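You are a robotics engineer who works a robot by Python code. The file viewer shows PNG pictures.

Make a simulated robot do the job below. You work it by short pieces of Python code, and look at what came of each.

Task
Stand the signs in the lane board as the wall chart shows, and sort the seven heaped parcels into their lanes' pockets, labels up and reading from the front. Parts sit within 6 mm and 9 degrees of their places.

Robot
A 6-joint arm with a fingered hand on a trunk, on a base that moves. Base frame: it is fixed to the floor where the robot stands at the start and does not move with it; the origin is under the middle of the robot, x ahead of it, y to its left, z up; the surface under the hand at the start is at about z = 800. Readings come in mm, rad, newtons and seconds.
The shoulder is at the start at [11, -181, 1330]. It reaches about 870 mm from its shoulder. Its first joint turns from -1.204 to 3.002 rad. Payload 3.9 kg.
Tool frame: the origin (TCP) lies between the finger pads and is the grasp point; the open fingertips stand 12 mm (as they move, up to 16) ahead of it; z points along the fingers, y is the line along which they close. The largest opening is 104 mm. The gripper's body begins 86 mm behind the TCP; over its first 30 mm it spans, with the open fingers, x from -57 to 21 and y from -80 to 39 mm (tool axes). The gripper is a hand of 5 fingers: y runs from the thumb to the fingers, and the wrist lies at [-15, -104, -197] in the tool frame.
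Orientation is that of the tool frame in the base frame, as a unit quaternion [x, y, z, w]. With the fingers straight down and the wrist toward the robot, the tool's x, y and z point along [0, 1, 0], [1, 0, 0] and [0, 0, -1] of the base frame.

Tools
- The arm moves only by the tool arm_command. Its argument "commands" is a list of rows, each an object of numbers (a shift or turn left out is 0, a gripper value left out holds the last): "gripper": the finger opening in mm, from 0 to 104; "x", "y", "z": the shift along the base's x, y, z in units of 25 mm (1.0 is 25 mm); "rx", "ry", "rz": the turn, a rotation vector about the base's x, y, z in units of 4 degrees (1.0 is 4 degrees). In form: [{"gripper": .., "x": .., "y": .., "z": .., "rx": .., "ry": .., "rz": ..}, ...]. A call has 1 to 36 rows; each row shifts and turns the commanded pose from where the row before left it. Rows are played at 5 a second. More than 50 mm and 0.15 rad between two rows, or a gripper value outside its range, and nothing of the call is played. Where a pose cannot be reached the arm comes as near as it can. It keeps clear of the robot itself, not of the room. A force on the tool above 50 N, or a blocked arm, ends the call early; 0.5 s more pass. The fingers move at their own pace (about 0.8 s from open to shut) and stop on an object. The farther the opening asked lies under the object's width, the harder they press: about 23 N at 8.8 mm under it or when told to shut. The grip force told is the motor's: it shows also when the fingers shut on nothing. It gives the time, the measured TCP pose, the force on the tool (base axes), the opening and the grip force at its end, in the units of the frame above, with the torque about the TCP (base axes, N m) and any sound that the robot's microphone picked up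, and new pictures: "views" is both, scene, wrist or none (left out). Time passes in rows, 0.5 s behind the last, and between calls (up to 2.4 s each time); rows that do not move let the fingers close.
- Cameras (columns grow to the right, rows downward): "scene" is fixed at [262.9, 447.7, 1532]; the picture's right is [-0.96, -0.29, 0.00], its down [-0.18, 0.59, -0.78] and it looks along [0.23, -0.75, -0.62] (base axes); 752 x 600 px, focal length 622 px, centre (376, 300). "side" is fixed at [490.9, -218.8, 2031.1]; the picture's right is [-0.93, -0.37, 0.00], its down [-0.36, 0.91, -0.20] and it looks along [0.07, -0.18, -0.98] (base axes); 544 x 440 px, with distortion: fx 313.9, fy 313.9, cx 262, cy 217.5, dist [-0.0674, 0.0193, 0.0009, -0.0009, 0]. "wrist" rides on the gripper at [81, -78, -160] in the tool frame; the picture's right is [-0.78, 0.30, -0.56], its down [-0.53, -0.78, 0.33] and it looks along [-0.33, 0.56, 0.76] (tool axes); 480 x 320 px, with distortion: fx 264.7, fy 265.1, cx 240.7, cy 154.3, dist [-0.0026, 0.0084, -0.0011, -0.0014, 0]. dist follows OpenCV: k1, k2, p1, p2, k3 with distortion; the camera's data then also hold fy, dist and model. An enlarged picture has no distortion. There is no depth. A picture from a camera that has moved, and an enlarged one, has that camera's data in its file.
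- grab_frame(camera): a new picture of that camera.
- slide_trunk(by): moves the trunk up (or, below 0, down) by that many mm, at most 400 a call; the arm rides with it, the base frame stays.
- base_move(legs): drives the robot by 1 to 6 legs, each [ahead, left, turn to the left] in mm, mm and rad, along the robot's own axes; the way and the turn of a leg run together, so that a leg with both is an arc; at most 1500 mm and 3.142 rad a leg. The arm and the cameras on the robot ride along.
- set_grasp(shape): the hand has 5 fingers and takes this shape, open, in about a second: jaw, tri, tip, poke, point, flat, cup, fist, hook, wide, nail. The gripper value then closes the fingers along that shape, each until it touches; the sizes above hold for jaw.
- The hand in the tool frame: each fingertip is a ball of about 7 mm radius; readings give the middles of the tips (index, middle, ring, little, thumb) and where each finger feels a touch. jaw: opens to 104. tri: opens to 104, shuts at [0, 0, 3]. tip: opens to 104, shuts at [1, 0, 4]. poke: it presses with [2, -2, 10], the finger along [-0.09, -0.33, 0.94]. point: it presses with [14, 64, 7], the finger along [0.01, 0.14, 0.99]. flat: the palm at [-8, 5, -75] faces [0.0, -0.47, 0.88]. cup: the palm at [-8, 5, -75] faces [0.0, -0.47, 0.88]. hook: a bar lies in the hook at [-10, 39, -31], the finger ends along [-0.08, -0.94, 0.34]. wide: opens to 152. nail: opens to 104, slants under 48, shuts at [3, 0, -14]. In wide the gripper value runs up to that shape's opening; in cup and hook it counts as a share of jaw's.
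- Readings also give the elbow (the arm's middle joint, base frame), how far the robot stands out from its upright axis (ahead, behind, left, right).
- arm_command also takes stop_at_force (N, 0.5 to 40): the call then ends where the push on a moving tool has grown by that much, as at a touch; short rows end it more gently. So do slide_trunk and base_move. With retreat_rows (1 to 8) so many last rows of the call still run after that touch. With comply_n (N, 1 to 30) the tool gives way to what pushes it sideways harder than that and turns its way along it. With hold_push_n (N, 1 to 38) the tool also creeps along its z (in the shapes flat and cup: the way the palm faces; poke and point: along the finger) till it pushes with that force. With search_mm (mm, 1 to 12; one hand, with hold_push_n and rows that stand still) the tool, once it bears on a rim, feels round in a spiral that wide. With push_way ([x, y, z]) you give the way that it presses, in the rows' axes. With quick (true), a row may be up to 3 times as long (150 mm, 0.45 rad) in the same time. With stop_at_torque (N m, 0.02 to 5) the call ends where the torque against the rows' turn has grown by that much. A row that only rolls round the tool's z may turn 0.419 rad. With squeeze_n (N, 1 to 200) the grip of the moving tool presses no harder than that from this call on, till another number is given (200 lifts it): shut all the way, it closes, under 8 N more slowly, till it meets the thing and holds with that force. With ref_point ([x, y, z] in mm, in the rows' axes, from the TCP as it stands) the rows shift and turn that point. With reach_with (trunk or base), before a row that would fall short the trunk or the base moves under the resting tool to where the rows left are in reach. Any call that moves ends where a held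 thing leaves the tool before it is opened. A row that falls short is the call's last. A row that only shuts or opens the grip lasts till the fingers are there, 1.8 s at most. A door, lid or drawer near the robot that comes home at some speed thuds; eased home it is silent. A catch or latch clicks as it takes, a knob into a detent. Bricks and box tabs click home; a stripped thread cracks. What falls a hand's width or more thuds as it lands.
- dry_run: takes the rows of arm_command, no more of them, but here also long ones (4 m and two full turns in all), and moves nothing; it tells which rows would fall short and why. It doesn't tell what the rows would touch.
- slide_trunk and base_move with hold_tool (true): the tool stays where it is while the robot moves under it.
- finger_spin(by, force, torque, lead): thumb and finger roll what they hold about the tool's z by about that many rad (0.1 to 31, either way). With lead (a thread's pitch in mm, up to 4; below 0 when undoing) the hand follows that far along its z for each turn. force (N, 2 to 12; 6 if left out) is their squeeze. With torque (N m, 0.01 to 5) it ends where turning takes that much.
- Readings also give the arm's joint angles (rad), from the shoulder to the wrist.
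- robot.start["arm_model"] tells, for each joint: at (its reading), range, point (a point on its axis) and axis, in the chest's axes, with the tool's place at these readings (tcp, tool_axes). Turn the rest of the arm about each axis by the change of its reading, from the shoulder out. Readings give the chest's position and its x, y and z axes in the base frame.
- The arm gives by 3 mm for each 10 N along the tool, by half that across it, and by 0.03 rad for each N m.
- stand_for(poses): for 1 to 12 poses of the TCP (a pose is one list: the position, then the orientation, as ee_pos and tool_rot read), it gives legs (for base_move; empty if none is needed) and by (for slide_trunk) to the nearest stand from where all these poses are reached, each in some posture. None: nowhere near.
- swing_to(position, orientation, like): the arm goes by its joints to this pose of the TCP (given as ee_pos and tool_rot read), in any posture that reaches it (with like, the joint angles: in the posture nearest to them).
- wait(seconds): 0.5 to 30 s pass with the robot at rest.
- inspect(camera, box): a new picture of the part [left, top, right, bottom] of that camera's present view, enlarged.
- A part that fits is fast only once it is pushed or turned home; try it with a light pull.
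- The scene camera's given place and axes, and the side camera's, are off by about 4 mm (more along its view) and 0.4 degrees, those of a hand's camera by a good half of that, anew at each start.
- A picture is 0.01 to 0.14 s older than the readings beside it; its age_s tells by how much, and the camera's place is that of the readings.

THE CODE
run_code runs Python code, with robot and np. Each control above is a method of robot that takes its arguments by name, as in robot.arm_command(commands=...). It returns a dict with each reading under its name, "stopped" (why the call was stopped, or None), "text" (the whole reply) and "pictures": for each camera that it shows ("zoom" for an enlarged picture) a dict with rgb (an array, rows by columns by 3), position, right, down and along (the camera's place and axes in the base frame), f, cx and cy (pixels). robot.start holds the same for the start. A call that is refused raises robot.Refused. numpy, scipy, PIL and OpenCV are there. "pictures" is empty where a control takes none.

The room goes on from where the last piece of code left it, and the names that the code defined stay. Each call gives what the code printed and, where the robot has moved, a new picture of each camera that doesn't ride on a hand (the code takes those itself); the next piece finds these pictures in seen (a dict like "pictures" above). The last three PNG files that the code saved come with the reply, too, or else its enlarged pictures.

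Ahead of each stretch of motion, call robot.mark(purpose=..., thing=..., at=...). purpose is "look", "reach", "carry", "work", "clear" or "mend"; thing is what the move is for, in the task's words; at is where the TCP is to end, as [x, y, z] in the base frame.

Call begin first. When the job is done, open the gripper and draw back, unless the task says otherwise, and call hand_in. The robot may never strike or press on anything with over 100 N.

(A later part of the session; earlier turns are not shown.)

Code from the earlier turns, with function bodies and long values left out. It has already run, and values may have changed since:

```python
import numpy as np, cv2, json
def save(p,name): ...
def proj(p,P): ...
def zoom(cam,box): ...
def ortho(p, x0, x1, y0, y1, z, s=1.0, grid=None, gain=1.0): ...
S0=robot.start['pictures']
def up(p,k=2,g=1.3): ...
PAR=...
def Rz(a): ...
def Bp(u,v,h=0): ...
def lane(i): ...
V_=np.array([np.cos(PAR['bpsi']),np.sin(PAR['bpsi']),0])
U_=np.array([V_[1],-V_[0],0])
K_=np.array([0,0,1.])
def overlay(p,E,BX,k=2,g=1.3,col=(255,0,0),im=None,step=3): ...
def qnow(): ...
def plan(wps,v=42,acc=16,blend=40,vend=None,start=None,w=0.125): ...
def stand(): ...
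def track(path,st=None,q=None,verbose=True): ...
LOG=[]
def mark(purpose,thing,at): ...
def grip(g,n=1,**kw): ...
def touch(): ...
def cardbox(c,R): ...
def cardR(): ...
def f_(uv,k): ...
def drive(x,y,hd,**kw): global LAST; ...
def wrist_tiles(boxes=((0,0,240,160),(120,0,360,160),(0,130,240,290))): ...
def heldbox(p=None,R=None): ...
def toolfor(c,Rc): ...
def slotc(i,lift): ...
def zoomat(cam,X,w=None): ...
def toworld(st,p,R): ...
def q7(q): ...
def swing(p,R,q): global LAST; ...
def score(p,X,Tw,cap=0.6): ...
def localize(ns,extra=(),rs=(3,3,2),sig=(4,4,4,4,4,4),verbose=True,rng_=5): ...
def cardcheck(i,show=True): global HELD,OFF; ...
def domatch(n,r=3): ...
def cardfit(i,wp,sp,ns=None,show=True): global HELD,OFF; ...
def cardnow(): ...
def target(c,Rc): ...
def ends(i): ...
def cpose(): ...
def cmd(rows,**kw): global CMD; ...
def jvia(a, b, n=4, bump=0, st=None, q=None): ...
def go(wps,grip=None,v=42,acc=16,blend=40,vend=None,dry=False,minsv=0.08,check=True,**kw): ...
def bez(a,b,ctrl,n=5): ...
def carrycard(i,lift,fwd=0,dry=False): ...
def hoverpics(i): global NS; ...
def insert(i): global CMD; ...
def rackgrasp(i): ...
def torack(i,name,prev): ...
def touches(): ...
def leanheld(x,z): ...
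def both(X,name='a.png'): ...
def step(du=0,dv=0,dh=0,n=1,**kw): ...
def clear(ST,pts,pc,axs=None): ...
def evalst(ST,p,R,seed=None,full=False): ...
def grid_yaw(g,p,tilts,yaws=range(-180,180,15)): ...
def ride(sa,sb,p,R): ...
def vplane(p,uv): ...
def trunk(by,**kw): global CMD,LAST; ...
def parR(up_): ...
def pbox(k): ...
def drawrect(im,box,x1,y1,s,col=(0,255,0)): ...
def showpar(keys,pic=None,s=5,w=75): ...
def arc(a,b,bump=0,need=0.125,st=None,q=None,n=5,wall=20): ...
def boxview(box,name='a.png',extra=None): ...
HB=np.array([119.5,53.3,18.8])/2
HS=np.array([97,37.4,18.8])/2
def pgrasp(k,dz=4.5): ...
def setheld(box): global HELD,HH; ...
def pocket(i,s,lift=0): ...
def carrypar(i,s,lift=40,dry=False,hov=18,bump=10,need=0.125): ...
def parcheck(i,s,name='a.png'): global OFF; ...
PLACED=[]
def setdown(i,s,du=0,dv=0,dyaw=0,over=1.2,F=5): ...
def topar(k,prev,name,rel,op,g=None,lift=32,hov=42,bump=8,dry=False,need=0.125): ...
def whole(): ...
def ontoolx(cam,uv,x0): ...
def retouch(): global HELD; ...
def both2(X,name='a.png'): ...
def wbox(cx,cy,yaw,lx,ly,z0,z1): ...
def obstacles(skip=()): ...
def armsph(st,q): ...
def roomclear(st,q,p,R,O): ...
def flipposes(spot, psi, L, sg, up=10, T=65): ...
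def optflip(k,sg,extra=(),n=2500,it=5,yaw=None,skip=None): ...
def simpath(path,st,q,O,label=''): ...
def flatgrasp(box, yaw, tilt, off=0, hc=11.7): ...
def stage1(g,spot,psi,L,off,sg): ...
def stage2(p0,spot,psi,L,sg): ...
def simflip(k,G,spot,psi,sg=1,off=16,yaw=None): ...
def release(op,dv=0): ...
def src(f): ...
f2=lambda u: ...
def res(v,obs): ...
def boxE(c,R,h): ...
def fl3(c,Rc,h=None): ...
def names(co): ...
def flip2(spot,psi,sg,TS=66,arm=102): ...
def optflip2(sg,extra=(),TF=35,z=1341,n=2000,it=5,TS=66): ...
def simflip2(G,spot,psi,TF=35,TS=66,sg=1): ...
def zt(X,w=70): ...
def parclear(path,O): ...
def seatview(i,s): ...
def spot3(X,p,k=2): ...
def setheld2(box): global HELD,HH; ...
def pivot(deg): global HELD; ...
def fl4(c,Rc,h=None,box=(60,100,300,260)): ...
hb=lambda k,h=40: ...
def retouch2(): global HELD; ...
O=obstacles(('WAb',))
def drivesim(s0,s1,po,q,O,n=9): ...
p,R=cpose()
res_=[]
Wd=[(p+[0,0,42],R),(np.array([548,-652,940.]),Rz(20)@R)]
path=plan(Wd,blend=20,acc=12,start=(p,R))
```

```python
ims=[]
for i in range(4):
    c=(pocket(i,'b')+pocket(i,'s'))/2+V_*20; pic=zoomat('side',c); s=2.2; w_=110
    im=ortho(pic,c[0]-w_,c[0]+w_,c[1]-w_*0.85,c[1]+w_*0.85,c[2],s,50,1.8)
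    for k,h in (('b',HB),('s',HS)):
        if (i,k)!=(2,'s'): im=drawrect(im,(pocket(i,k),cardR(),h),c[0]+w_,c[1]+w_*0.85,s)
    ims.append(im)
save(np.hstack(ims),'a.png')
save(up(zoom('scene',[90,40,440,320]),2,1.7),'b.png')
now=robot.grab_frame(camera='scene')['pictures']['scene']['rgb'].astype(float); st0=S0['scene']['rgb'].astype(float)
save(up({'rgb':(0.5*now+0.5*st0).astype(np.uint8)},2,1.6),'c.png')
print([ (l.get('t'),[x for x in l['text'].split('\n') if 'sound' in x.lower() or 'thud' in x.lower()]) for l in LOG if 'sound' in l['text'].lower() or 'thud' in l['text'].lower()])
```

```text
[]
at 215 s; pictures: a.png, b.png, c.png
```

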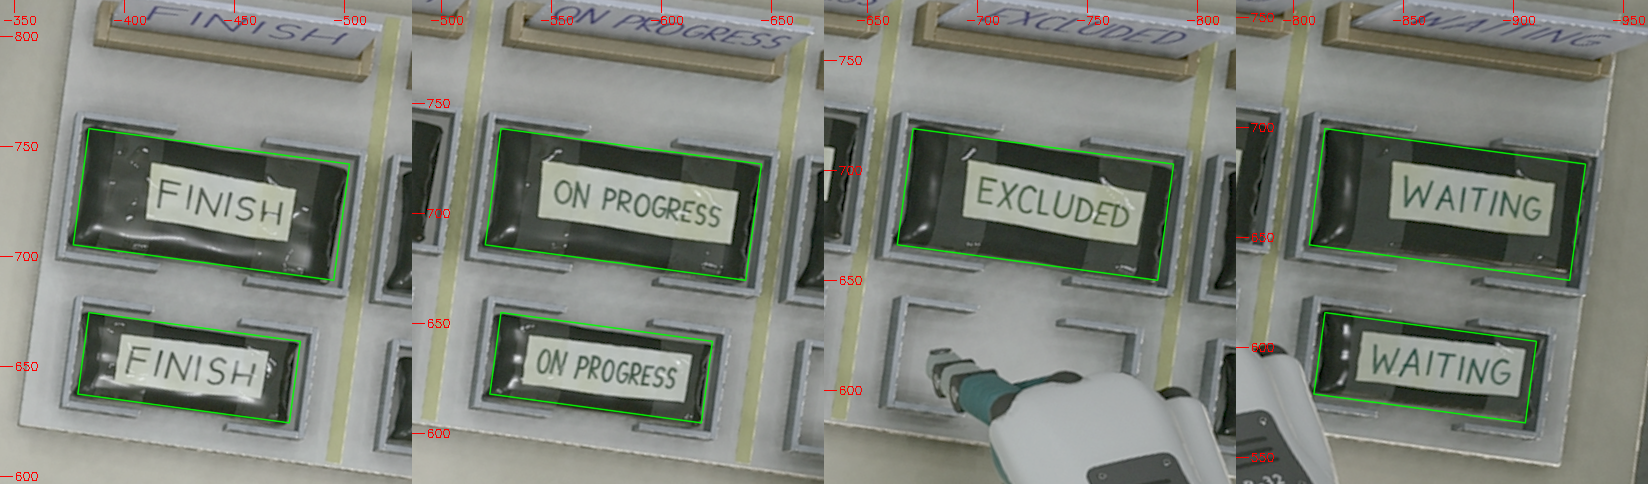

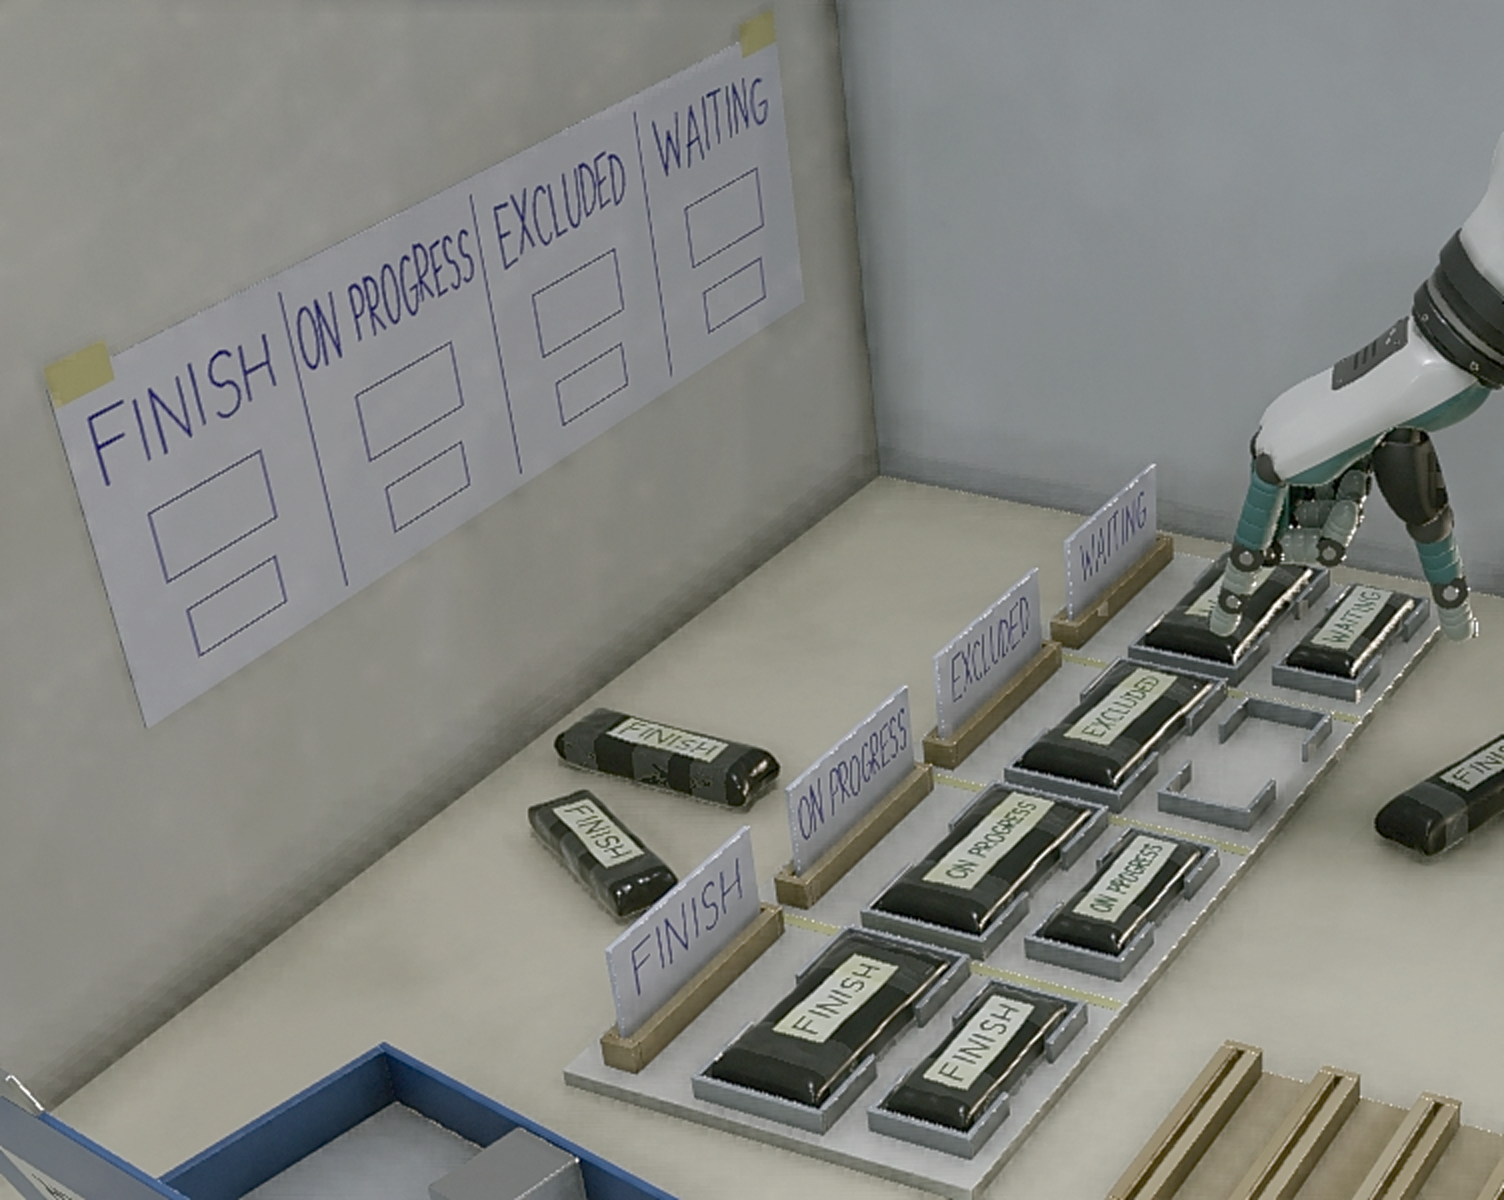

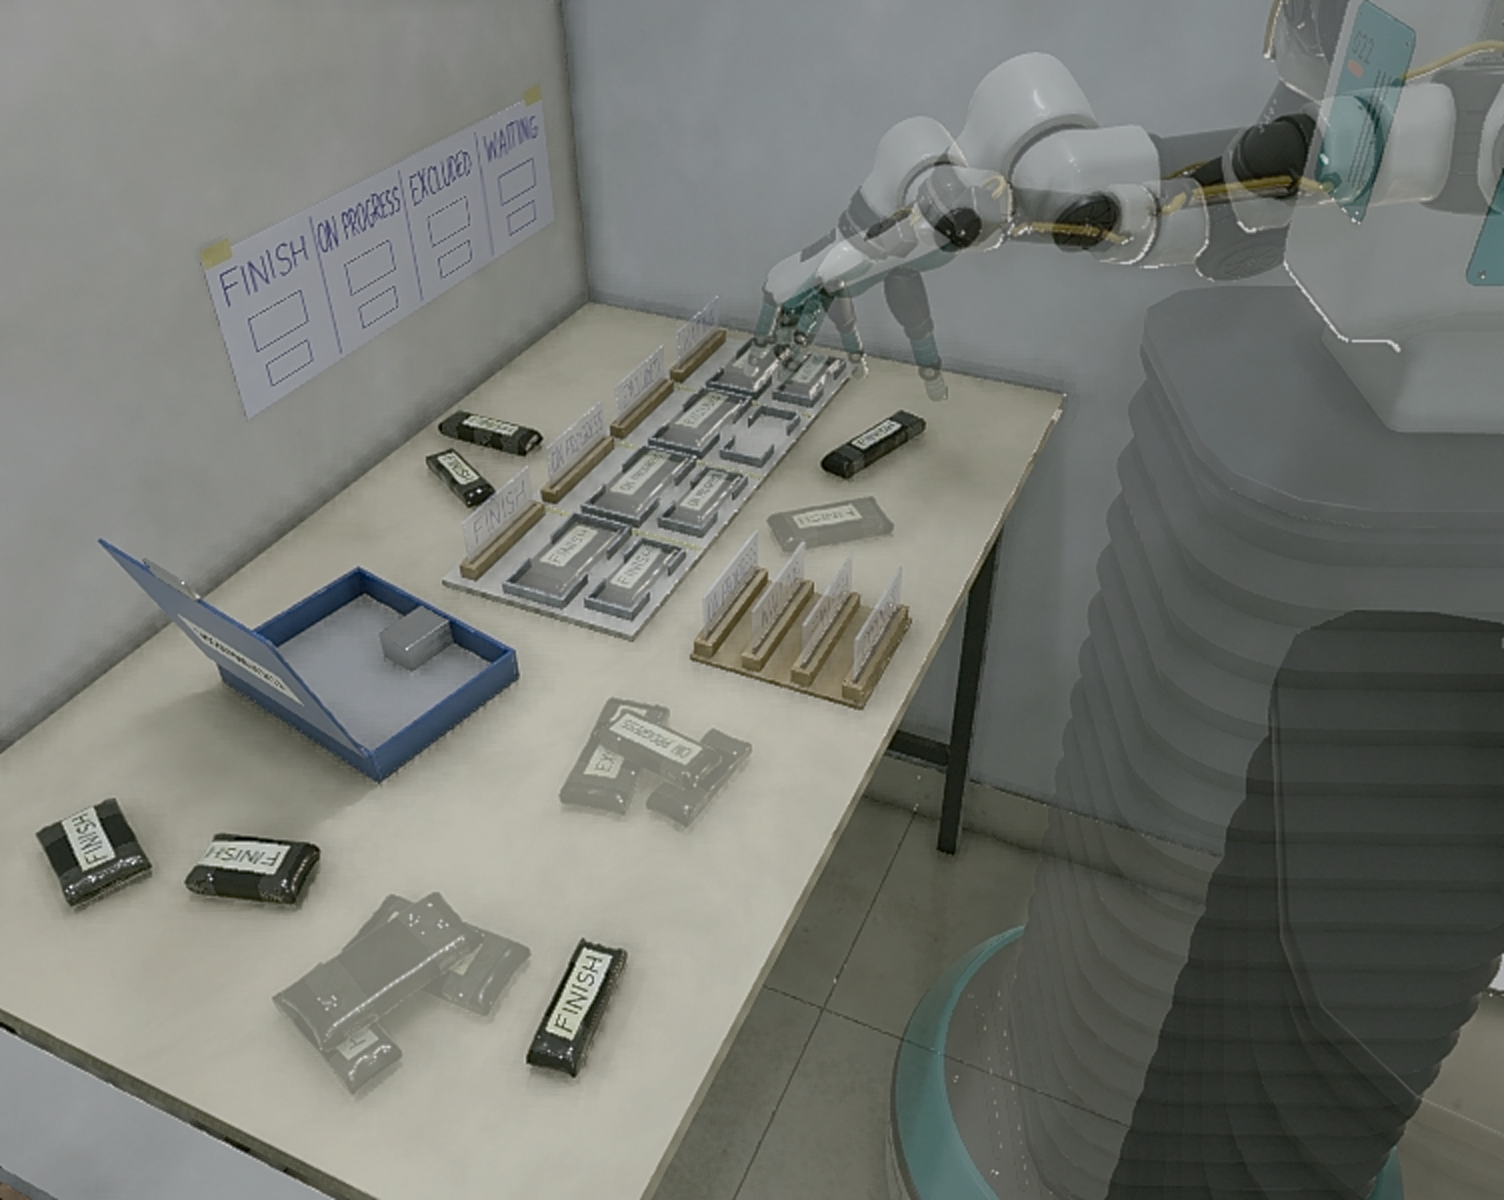

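```python
ims=[]
for c,h in ((pocket(3,'b'),HB),(pocket(3,'s'),HS)):
    E=boxE(c,cardR(),h)[4:8]; s_=zoomat('side',c); u=((proj(s_,c)+.5)*3).astype(int)
    ims.append(overlay(s_,E,[],3,1.8)[u[1]-300:u[1]+300,u[0]-300:u[0]+300])
a=zoomat('scene',(pocket(3,'b')+pocket(3,'s'))/2); E=np.vstack([boxE(pocket(3,k),cardR(),h)[4:8] for k,h in (('b',HB),('s',HS))])
ims.append(overlay(a,E,[],1,1.8)); save(np.hstack(ims),'a.png')
ims=[]
for i in range(4):
    c=Bp(lane(i),PAR['vh'],PAR['Hc']/2); a=zoomat('scene',c)
    X=[c+U_*sx*PAR['Lc']/2+K_*sz*PAR['Hc']/2 for sx,sz in ((-1,-1),(-1,1),(1,1),(1,-1))]
    ims.append(overlay(a,np.array([(X[j],X[j+1]) for j in range(3)]),[],1,1.7)[60:540,150:600])
save(np.hstack(ims),'b.png')
```

```text
at 215 s; pictures: a.png, b.png
```

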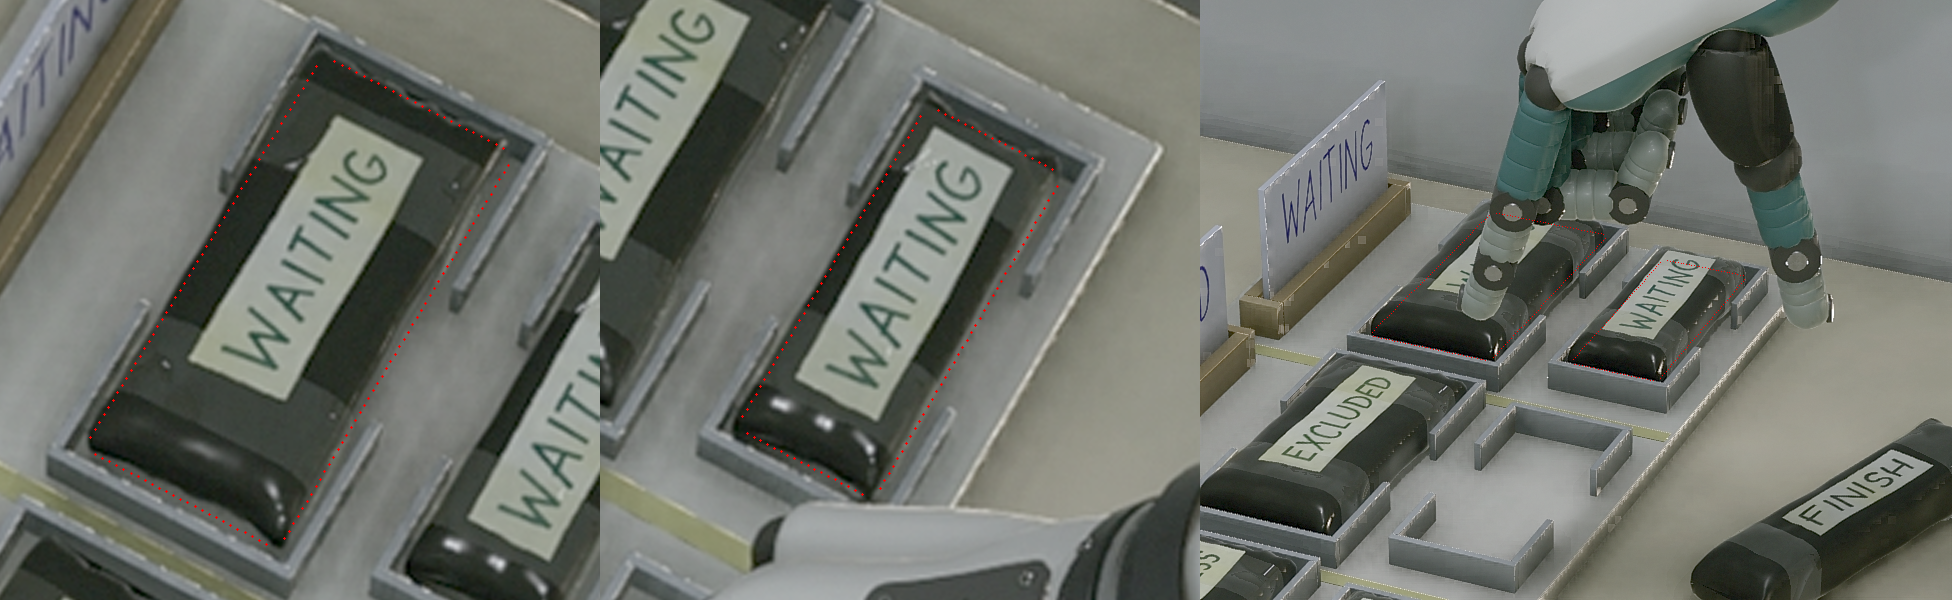

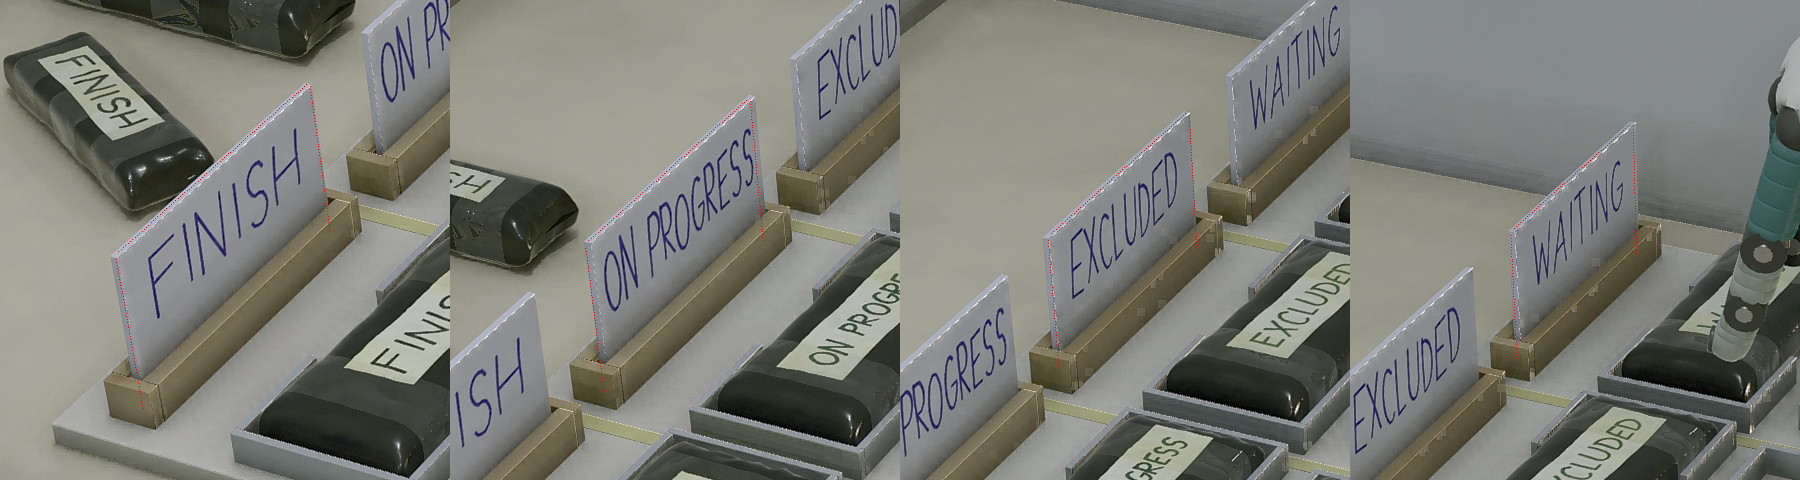

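Request:
hand_in()

```text
Handed in.
```

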